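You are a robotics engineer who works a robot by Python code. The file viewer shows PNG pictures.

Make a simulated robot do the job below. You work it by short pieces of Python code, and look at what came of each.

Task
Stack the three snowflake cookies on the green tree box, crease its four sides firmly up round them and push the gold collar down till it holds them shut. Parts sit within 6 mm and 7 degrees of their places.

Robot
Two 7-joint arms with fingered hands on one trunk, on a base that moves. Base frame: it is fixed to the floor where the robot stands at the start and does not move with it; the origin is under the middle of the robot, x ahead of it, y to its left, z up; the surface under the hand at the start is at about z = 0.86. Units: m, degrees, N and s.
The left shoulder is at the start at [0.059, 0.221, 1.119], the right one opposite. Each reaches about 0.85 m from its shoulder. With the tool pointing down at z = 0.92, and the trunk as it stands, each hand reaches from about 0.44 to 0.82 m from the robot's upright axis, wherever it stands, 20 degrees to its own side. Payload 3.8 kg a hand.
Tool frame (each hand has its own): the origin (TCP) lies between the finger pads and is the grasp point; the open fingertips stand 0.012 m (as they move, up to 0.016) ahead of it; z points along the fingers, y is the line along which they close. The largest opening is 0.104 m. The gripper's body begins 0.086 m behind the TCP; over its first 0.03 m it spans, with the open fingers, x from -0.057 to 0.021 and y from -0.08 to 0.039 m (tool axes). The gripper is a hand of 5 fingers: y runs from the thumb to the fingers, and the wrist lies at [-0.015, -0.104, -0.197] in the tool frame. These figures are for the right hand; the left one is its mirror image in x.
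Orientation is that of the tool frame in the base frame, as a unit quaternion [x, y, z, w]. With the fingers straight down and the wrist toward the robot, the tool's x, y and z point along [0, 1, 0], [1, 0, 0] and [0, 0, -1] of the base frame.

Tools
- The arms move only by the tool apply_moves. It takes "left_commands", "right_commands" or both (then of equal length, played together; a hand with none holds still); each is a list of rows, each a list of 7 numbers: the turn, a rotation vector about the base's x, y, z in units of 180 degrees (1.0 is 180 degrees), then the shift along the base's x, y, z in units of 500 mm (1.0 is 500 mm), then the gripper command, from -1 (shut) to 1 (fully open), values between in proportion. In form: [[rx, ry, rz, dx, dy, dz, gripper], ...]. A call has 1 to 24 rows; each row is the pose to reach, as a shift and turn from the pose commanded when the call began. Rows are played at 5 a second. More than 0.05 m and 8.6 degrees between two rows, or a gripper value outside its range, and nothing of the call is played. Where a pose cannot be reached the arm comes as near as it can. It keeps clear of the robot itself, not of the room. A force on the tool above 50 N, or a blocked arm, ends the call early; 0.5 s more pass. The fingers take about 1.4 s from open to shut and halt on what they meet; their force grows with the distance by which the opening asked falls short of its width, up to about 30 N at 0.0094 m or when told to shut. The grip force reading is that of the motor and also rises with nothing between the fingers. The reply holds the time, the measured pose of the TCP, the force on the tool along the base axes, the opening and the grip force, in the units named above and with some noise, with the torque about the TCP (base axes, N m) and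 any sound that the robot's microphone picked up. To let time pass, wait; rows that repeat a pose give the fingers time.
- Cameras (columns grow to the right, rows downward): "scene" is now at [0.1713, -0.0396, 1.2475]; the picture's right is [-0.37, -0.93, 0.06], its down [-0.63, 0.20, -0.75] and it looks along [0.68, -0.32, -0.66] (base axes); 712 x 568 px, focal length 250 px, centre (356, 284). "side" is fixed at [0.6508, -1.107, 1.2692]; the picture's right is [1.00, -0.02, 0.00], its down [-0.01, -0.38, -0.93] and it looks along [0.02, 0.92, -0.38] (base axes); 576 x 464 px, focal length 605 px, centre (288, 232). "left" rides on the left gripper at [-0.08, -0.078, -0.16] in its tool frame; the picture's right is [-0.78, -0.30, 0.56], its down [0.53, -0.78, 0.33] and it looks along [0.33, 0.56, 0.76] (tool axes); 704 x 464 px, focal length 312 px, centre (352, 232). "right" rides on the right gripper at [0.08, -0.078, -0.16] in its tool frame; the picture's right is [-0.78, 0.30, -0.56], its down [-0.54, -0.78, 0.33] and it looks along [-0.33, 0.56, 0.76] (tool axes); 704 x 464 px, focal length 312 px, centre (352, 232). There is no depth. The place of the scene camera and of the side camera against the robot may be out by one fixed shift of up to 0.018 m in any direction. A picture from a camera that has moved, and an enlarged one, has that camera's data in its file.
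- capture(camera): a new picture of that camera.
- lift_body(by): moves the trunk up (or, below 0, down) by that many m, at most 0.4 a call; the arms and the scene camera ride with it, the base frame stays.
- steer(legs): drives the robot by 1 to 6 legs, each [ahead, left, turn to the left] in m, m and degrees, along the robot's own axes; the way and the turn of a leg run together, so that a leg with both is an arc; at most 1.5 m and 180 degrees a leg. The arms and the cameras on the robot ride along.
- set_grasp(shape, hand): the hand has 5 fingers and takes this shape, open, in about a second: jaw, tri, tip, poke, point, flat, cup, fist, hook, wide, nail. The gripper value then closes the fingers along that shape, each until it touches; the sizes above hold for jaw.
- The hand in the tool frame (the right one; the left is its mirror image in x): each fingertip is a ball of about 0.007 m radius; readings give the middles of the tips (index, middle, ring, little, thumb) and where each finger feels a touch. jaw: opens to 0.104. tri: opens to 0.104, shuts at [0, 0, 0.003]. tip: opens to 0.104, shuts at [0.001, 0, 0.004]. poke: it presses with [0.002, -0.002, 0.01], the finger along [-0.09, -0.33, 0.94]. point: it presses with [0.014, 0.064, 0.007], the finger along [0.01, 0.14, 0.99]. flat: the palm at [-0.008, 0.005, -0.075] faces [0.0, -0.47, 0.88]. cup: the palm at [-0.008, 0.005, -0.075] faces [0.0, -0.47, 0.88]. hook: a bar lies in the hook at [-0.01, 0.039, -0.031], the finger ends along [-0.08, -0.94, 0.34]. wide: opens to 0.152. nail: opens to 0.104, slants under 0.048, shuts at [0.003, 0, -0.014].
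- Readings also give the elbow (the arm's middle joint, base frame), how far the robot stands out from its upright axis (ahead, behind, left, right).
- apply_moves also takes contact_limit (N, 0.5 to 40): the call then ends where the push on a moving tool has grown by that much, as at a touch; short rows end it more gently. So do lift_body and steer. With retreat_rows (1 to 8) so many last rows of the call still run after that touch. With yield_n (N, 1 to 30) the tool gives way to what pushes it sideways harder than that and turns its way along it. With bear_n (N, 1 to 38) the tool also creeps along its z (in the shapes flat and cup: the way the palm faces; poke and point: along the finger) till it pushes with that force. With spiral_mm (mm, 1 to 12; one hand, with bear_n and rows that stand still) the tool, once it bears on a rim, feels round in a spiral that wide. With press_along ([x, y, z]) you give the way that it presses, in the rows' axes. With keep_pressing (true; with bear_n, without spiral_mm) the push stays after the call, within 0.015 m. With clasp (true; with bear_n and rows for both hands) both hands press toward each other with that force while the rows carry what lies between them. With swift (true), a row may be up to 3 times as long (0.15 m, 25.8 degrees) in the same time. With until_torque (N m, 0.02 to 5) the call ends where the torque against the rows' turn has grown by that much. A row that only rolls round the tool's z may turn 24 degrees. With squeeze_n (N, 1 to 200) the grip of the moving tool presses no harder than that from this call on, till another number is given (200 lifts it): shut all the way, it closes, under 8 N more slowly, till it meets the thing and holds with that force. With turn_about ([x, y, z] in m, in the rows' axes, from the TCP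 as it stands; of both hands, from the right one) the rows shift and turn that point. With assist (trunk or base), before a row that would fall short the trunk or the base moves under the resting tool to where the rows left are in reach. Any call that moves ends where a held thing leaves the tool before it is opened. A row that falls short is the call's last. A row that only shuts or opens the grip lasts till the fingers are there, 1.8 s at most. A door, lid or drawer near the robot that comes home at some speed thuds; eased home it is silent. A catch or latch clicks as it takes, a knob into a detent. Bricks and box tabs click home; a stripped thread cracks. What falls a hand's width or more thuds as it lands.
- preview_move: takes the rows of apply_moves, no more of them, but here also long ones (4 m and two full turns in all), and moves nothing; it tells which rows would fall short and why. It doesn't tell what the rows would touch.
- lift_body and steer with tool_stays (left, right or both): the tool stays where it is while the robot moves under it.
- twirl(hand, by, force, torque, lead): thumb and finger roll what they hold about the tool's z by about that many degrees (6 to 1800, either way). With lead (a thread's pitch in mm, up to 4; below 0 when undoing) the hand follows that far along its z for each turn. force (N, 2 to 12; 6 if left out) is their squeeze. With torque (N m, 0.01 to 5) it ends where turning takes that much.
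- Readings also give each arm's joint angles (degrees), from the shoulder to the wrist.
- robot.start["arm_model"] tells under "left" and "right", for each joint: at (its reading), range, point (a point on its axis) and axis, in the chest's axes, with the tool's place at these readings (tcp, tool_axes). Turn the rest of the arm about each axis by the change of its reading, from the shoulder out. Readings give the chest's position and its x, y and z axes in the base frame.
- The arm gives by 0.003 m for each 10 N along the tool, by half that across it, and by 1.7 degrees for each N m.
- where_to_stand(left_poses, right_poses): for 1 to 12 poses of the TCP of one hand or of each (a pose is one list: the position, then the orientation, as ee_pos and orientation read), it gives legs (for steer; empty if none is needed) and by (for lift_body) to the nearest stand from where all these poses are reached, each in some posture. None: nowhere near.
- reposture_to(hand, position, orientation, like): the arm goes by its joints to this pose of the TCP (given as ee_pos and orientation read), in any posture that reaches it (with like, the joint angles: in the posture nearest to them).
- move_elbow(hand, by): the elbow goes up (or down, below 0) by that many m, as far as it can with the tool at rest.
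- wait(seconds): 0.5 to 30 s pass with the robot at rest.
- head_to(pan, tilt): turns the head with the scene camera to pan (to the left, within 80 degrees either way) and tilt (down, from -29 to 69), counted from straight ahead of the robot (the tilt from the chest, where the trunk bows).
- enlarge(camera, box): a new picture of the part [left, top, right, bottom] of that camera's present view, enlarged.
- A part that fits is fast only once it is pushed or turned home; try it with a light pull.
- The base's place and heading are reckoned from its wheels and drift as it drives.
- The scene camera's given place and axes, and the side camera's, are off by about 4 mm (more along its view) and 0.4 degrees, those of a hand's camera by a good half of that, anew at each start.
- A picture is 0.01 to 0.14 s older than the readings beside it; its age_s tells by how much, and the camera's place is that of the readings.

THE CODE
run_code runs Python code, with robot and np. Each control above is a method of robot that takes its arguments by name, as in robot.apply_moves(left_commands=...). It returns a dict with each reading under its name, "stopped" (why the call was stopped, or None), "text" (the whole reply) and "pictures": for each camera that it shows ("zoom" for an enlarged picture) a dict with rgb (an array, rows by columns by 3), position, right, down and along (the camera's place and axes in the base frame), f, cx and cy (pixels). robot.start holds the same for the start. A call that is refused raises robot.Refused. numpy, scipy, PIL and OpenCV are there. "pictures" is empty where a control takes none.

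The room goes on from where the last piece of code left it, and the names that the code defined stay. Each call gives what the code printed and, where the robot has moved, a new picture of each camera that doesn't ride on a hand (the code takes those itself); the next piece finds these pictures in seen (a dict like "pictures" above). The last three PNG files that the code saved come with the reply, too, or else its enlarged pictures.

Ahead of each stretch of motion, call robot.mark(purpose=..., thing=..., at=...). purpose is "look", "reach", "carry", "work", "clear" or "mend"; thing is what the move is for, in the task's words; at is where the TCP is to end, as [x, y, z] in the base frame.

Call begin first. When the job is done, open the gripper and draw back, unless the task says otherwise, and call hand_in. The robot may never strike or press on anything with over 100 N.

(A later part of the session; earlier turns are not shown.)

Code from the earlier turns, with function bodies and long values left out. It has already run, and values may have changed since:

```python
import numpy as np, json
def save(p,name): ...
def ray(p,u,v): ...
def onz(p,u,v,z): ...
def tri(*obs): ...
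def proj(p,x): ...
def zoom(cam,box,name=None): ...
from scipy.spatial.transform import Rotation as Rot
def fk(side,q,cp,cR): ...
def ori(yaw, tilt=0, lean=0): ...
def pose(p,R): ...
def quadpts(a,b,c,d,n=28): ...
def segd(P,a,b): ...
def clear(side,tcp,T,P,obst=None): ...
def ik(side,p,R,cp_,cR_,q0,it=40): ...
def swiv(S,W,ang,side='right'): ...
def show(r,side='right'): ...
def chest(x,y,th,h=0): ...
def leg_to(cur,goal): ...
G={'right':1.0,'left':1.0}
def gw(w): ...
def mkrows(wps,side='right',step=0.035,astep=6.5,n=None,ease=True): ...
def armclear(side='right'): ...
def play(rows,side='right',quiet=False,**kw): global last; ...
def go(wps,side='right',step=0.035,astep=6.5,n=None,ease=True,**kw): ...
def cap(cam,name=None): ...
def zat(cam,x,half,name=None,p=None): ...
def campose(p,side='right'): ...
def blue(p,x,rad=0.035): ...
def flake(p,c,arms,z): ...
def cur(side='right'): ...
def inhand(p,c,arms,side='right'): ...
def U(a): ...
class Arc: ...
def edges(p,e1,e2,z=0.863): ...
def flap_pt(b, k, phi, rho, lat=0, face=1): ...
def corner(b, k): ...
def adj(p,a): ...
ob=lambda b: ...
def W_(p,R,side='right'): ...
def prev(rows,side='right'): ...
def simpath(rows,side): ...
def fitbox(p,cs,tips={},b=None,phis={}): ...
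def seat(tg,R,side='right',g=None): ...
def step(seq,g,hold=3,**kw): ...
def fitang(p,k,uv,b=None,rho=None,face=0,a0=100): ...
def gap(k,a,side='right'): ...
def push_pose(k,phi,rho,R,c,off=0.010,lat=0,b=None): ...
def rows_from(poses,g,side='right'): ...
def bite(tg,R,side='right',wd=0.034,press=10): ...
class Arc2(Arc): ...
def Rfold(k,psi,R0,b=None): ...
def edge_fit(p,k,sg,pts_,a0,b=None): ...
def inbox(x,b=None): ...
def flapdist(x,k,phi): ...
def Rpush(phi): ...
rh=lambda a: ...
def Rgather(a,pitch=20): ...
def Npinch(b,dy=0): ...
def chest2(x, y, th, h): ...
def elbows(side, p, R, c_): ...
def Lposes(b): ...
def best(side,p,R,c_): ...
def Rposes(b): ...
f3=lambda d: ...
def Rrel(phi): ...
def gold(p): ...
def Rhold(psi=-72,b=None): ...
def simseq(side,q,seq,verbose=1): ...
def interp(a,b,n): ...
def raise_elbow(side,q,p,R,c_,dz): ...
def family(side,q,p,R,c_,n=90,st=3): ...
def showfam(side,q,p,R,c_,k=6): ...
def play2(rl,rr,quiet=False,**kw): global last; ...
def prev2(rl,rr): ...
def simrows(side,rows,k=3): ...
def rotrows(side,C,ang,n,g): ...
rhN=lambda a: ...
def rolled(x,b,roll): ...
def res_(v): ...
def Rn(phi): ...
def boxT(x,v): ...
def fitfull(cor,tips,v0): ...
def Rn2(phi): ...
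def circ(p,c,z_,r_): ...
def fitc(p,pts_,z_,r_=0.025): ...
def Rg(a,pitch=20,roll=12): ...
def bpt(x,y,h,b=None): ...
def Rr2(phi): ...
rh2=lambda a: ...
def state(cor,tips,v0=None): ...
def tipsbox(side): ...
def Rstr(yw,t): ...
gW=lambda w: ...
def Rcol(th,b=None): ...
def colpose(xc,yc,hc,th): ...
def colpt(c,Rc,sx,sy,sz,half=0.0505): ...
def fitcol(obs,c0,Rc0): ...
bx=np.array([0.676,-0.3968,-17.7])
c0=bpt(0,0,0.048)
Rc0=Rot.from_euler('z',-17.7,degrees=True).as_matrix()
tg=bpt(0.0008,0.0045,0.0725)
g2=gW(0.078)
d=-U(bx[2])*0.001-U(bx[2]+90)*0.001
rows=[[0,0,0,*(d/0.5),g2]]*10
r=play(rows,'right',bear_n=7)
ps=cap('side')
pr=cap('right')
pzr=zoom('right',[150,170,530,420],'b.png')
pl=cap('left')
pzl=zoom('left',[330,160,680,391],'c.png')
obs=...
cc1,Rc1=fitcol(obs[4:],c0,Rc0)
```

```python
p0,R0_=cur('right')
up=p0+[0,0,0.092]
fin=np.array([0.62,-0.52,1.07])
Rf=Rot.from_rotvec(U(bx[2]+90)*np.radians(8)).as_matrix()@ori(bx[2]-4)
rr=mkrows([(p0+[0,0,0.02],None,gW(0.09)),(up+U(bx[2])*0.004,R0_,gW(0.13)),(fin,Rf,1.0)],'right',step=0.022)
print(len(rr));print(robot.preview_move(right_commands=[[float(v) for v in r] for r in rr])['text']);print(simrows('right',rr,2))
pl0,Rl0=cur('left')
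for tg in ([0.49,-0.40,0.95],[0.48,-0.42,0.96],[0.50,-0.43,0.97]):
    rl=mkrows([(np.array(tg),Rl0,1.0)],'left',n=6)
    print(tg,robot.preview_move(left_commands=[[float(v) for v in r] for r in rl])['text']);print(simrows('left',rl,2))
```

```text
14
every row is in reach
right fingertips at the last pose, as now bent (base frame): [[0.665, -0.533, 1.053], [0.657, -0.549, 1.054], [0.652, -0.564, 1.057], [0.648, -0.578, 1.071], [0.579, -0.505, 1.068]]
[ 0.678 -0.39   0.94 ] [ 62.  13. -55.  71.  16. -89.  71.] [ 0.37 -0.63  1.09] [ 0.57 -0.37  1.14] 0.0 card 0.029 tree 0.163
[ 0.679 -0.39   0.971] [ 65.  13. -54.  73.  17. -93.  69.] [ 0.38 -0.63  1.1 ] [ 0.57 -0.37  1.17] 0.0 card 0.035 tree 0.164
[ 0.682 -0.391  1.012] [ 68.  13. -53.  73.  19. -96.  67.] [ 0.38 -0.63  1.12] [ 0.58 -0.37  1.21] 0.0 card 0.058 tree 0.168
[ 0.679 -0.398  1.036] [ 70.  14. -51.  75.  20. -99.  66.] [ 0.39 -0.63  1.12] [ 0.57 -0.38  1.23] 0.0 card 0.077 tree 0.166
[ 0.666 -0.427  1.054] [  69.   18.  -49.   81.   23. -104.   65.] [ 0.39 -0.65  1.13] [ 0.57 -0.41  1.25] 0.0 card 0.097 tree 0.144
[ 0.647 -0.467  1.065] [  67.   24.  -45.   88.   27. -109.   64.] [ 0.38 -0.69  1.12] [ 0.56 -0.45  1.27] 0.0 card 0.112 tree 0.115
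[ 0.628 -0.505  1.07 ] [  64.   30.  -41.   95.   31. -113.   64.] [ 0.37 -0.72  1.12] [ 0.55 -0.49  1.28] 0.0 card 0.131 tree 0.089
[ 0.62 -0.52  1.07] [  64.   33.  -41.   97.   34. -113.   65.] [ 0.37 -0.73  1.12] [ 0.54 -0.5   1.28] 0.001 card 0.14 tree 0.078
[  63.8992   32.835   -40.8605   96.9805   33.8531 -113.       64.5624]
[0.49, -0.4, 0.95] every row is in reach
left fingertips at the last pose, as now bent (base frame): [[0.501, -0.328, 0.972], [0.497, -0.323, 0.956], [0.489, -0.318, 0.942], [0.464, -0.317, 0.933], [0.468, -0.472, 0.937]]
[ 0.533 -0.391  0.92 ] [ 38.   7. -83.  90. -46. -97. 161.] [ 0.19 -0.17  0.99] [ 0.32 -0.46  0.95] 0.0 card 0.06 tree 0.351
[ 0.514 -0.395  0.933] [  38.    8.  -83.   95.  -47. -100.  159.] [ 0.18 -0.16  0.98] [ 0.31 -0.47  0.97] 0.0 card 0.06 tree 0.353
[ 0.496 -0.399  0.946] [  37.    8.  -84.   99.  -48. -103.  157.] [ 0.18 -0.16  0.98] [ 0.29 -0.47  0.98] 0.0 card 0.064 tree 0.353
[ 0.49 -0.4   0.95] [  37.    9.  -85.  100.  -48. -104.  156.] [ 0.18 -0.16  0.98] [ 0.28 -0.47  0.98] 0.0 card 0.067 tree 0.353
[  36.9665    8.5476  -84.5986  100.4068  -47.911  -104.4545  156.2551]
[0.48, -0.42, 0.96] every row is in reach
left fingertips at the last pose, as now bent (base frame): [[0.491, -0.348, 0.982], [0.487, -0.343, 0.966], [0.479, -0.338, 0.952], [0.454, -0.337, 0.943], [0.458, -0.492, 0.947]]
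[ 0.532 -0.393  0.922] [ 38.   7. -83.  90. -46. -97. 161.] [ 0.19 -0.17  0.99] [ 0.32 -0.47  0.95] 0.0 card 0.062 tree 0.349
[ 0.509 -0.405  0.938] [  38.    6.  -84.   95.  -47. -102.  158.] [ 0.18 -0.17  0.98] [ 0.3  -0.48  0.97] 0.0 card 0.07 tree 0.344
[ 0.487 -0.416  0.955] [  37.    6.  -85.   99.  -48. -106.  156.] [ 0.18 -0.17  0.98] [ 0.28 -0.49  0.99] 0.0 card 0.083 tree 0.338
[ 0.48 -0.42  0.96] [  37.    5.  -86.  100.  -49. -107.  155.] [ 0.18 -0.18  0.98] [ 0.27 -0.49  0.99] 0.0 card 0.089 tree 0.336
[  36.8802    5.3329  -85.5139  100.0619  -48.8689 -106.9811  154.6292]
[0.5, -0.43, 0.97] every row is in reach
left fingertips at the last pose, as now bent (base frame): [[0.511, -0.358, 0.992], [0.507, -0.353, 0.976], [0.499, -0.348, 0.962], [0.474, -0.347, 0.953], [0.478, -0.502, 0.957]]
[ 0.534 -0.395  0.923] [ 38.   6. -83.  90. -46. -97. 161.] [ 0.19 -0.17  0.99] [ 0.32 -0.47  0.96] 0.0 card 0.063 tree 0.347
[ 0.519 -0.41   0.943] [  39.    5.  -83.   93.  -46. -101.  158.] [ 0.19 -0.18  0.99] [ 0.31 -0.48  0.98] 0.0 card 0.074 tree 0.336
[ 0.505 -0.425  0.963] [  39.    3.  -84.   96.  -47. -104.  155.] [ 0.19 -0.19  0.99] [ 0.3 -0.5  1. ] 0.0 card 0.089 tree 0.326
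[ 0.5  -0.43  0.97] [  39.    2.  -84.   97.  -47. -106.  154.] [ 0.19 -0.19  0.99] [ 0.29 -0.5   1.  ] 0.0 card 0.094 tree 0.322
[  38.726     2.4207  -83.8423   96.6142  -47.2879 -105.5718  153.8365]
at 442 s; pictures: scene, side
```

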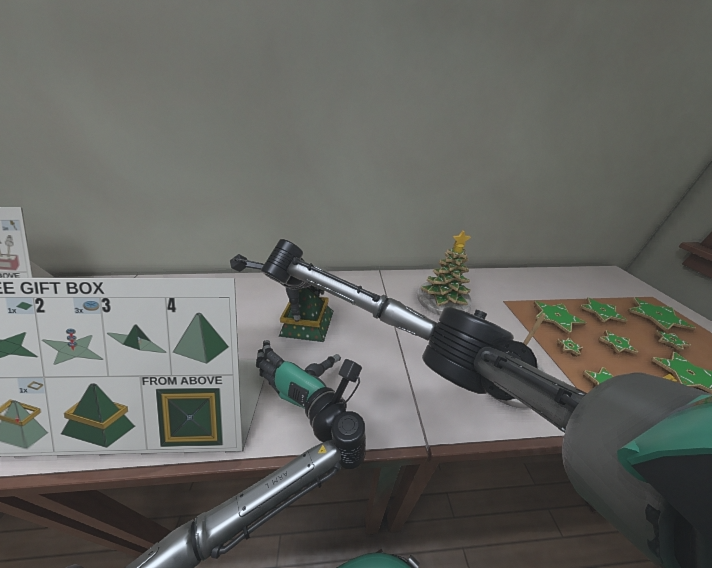

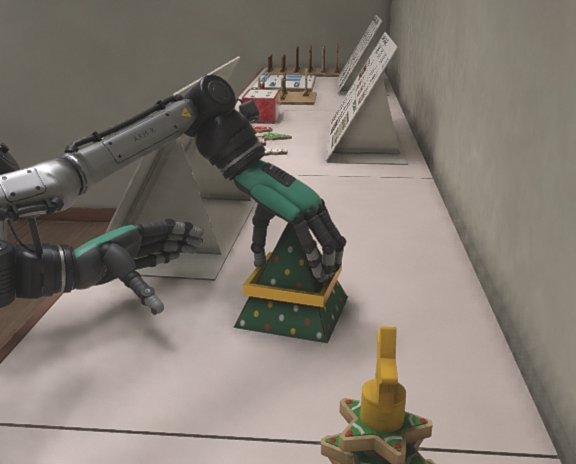

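```python
p0,R0_=cur('right')
fin=np.array([0.66,-0.45,1.11])
Rf=Rot.from_rotvec(U(bx[2]+90)*np.radians(8)).as_matrix()@ori(bx[2]-2)
rr=mkrows([(p0+[0,0,0.02],None,G['right']),(p0+[0,0,0.095]+U(bx[2])*0.003,R0_,gW(0.13)),(fin,Rf,1.0)],'right',step=0.022)
rl=mkrows([(np.array([0.48,-0.42,0.96]),Rl0,1.0)],'left',n=len(rr))
t=prev2(rl,rr);print(len(rr),t);print(simrows('right',rr,2))
if t.startswith('every row is in reach'):
    robot.mark(purpose='clear',thing='gold collar',at=[float(v) for v in fin])
    r=play2(rl,rr)
    ps=cap('side');pz=zat('side',bpt(0,0,0.06),85,'a.png',ps)
    pr=cap('right');pzr=zat('right',bpt(0,0,0.06),80,'b.png',pr);pl=cap('left');pzl=zat('left',bpt(0,0,0.06),90,'c.png',pl)
```

```text
12 every row is in reach
left fingertips at the last pose, as now bent (base frame): [[0.491, -0.348, 0.982], [0.487, -0.343, 0.966], [0.479, -0.338, 0.952], [0.454, -0.337, 0.943], [0.458, -0.492, 0.947]]
right fingertips at the last pose, as now bent (base frame): [[0.705, -0.462, 1.093], [0.698, -0.477, 1.094], [0.693, -0.492, 1.097], [0.69, -0.507, 1.111], [0.618, -0.437, 1.108]]
[ 0.678 -0.39   0.939] [ 62.  13. -55.  71.  16. -89.  71.] [ 0.37 -0.63  1.09] [ 0.57 -0.37  1.14] 0.0 card 0.029 tree 0.163
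[ 0.679 -0.39   0.97 ] [ 64.  14. -54.  73.  17. -92.  69.] [ 0.38 -0.63  1.1 ] [ 0.57 -0.37  1.17] 0.0 card 0.035 tree 0.163
[ 0.681 -0.391  1.009] [ 68.  13. -53.  73.  19. -96.  67.] [ 0.38 -0.63  1.12] [ 0.57 -0.37  1.21] 0.0 card 0.057 tree 0.168
[ 0.679 -0.396  1.047] [  71.   13.  -51.   74.   21. -100.   65.] [ 0.39 -0.63  1.13] [ 0.58 -0.38  1.24] 0.0 card 0.083 tree 0.17
[ 0.672 -0.417  1.079] [  73.   15.  -48.   76.   25. -105.   63.] [ 0.39 -0.64  1.14] [ 0.58 -0.4   1.28] 0.0 card 0.116 tree 0.164
[ 0.664 -0.441  1.102] [  75.   17.  -45.   77.   28. -110.   61.] [ 0.4  -0.65  1.15] [ 0.58 -0.43  1.31] 0.0 card 0.144 tree 0.157
[ 0.66 -0.45  1.11] [  75.   18.  -43.   77.   29. -111.   60.] [ 0.4  -0.65  1.16] [ 0.58 -0.44  1.32] 0.0 card 0.154 tree 0.153
[  75.2032   18.2619  -43.484    77.4835   29.2869 -111.2612   60.0306]
stopped None; t 444.5; left_ee_pos [0.4831, -0.4212, 0.9597]; left_orientation [0.139, 0.807, 0.022, 0.573]; left_contact_force [-0.4, 0.3, 0.4]; left_wrist_torque [0.01, -0.02, 0.03]; left_gripper_width 0.1514; left_gripper_force 0.0; left_joint angles [29.0, 4.2, -78.8, 99.6, -56.6, -100.9, 150.3]; left_elbow [0.1522, -0.1898, 0.9641]; 
stopped None; t 444.5; right_ee_pos [0.6602, -0.4519, 1.1014]; right_orientation [0.816, 0.573, -0.046, -0.058]; right_contact_force [-0.3, -0.4, -0.1]; right_wrist_torque [0.0, -0.01, 0.02]; right_gripper_width 0.1517; right_gripper_force 0.1; right_joint angles [74.4, 18.3, -43.5, 77.1, 29.1, -110.8, 60.0]; right_elbow [0.3962, -0.6543, 1.1532]; 
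{'up': 0.19, 'fore': 0.155, 'hand': 0.09, 'cam': 0.176, 'elbow': 0.18} {'up': 0.303, 'fore': 0.173, 'hand': 0.152, 'cam': 0.151, 'elbow': 0.293}
at 445 s; pictures: scene, side, a.png, b.png, c.png
```

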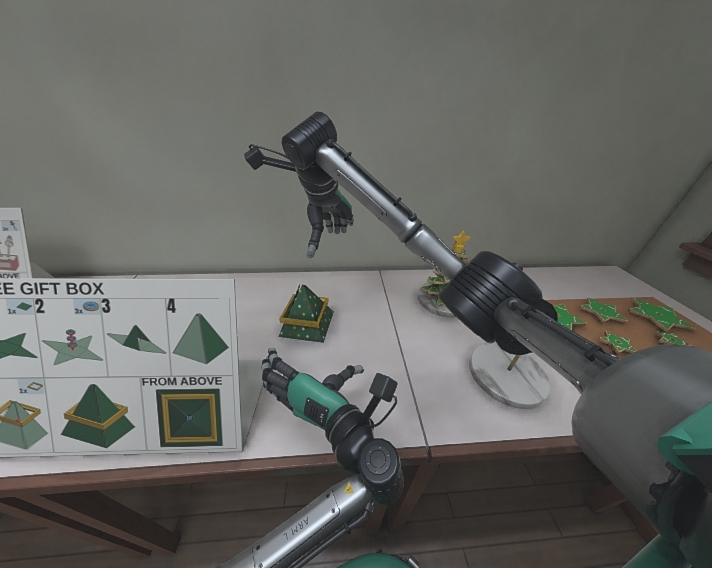

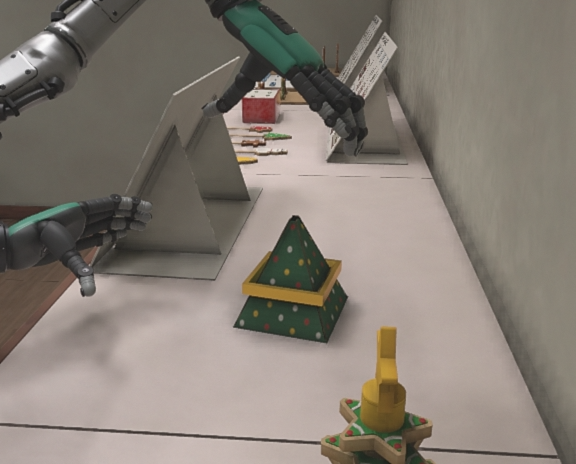

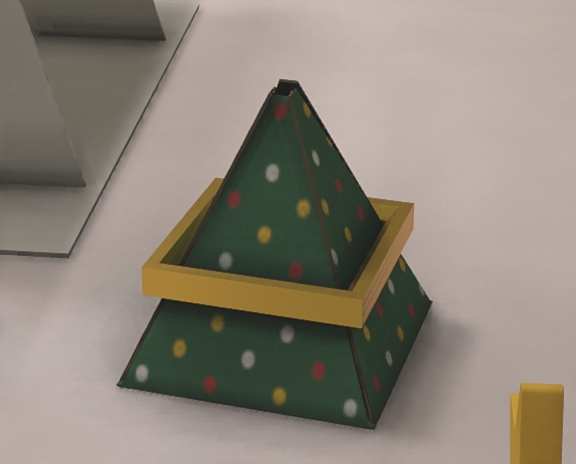

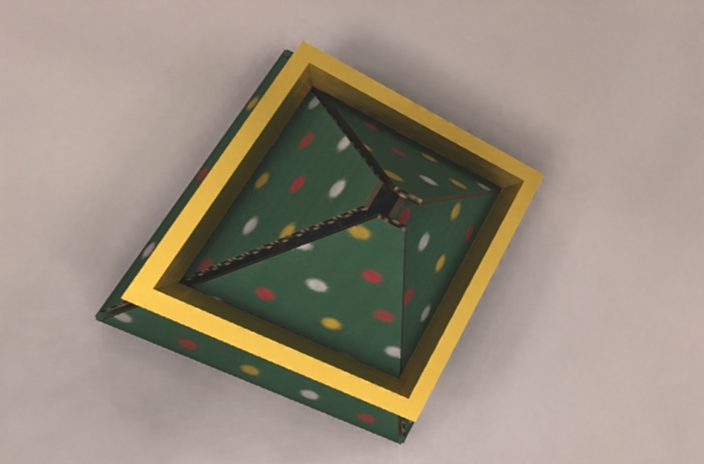

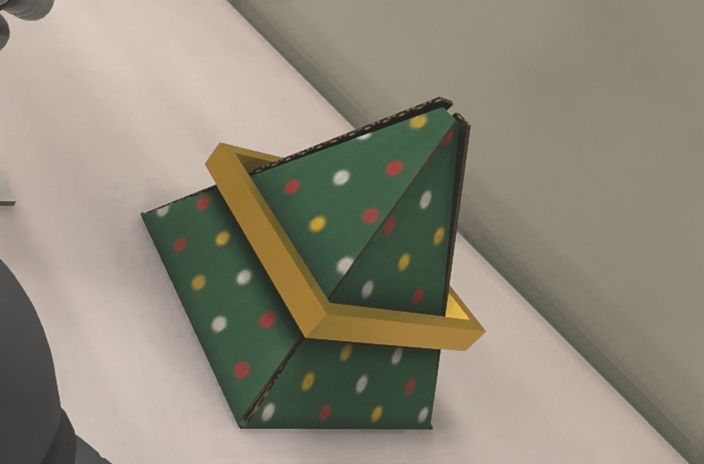

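```python
r=robot.wait(seconds=5);last=r
ps=cap('side');pr=cap('right');pl=cap('left')
pa=zat('right',bpt(0.002,0,0.12),22,'a.png',pr)
pb=zat('right',bpt(0,0,0.06),80,'b.png',pr)
pc=zat('side',bpt(0.002,0,0.118),18,'c.png',ps)
print(pa['f'],pb['f'],pc['f'],inbox(pa['position']))
```

```text
3277.5 903.7 7799.8 [-0.0481  0.0261  0.4089]
at 450 s; pictures: scene, side, a.png, b.png, c.png
```

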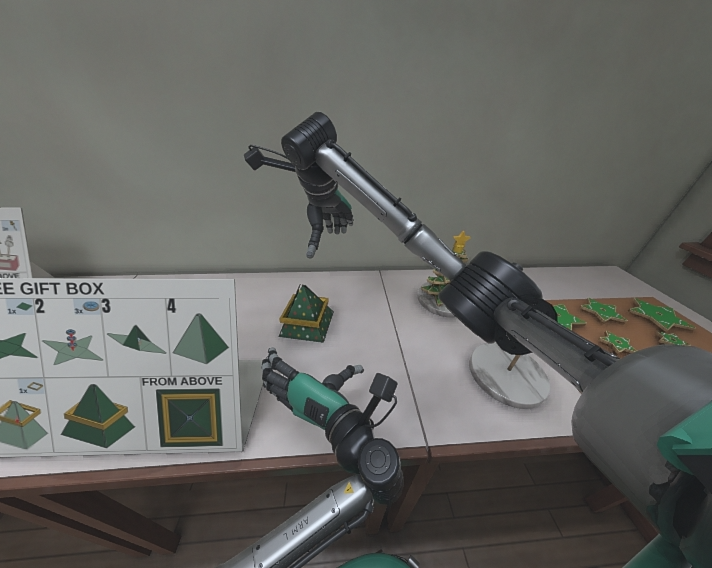

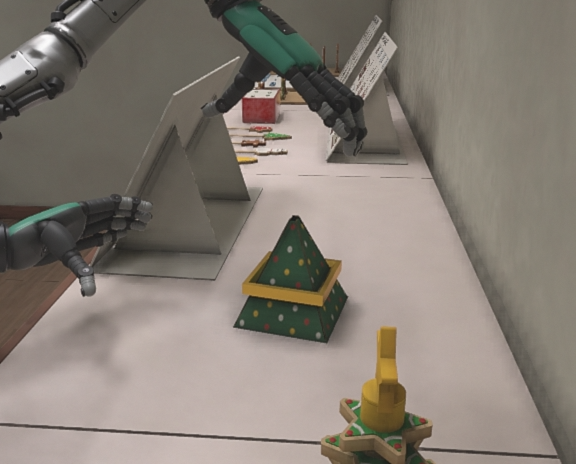

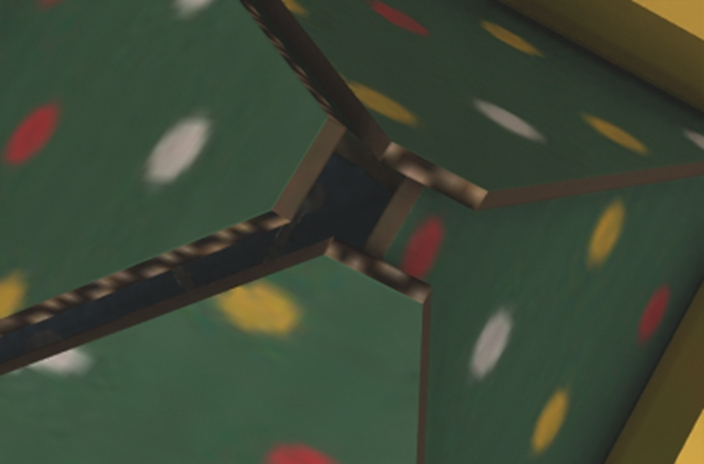

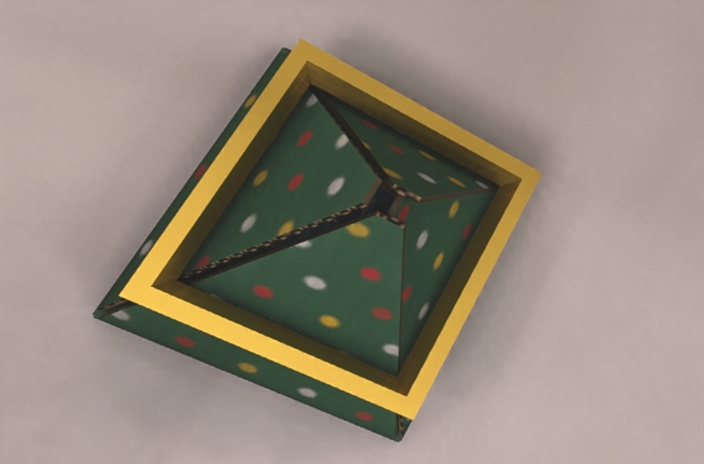

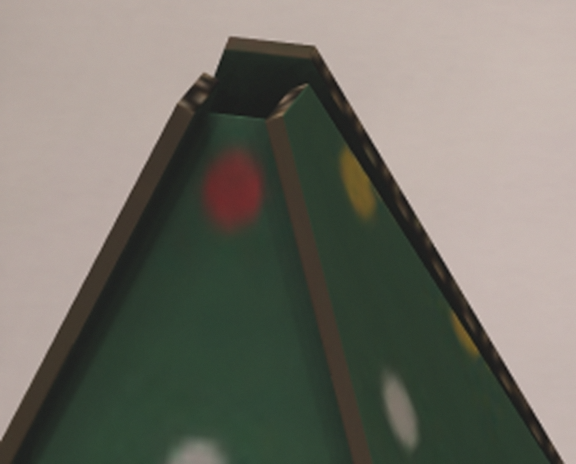

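```python
def rel(p,pts,z): return [inbox(onz(p,u,v,z))[:2].round(4) for u,v in pts]
zt=0.862+0.128
print('L in',rel(pa,[(346,128),(289,221)],zt),'R in',rel(pa,[(404,178),(366,249)],zt),'N in',rel(pa,[(333,238),(431,285)],zt),'F in',rel(pa,[(382,160),(478,209)],zt))
r=robot.wait(seconds=20);last=r
pr=cap('right');ps=cap('side')
pa2=zat('right',bpt(0.002,0,0.12),22,'a.png',pr)
pc2=zat('side',bpt(0.002,0,0.118),18,'c.png',ps)
```

```text
L in [array([0.0077, 0.0058]), array([-0.0008,  0.0059])] R in [array([ 0.0063, -0.    ]), array([-0.0001, -0.0003])] N in [array([-0.0005,  0.0024]), array([-0.0004, -0.0061])] F in [array([0.0067, 0.0022]), array([ 0.0067, -0.0063])]
at 470 s; pictures: scene, side, a.png, c.png
```

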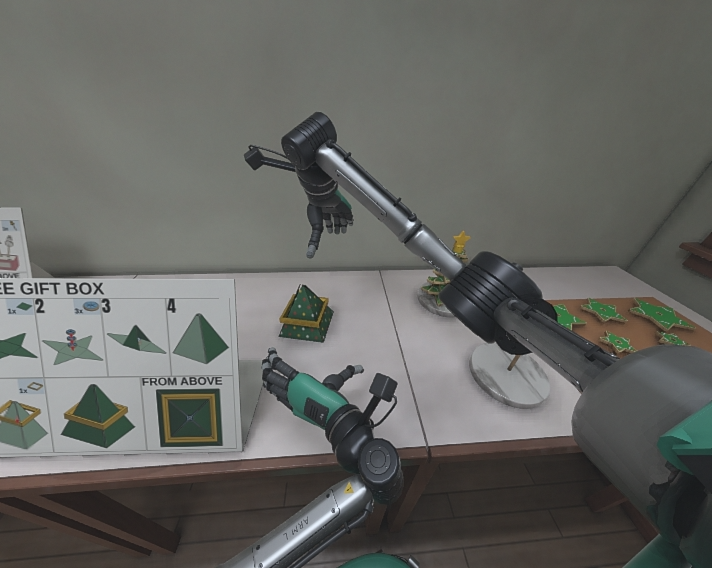

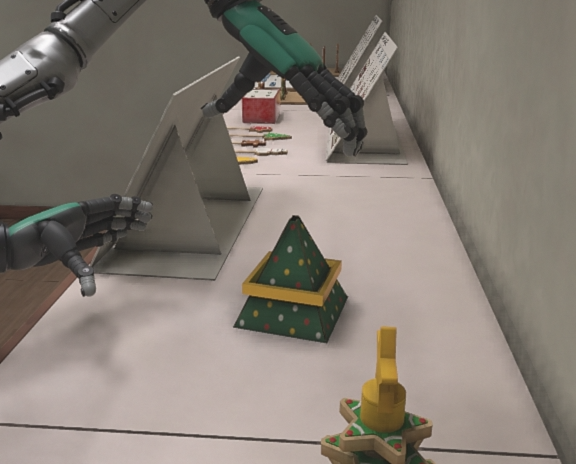

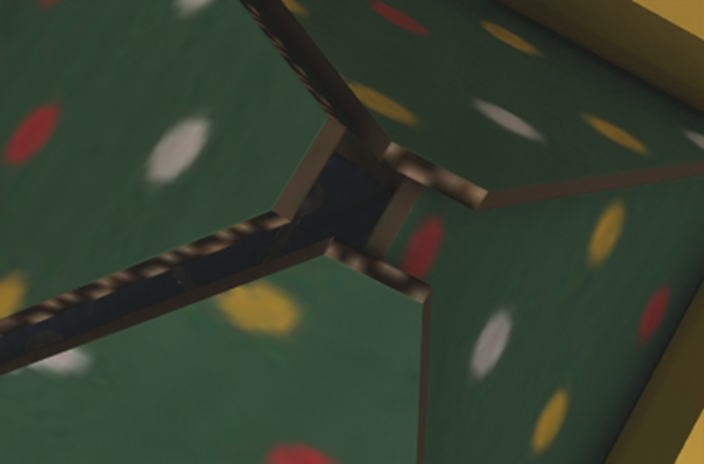

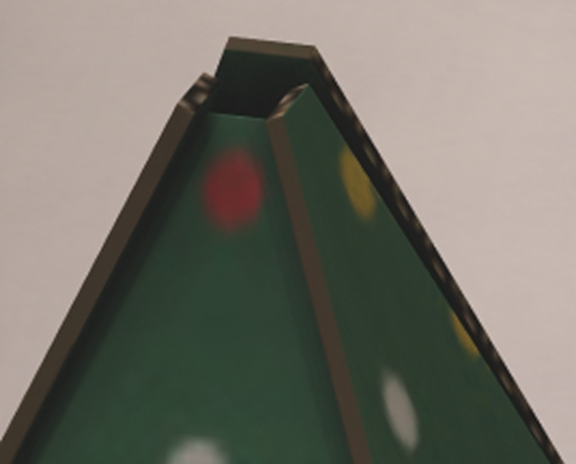

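Request:
hand_in()

```text
Handed in.
```

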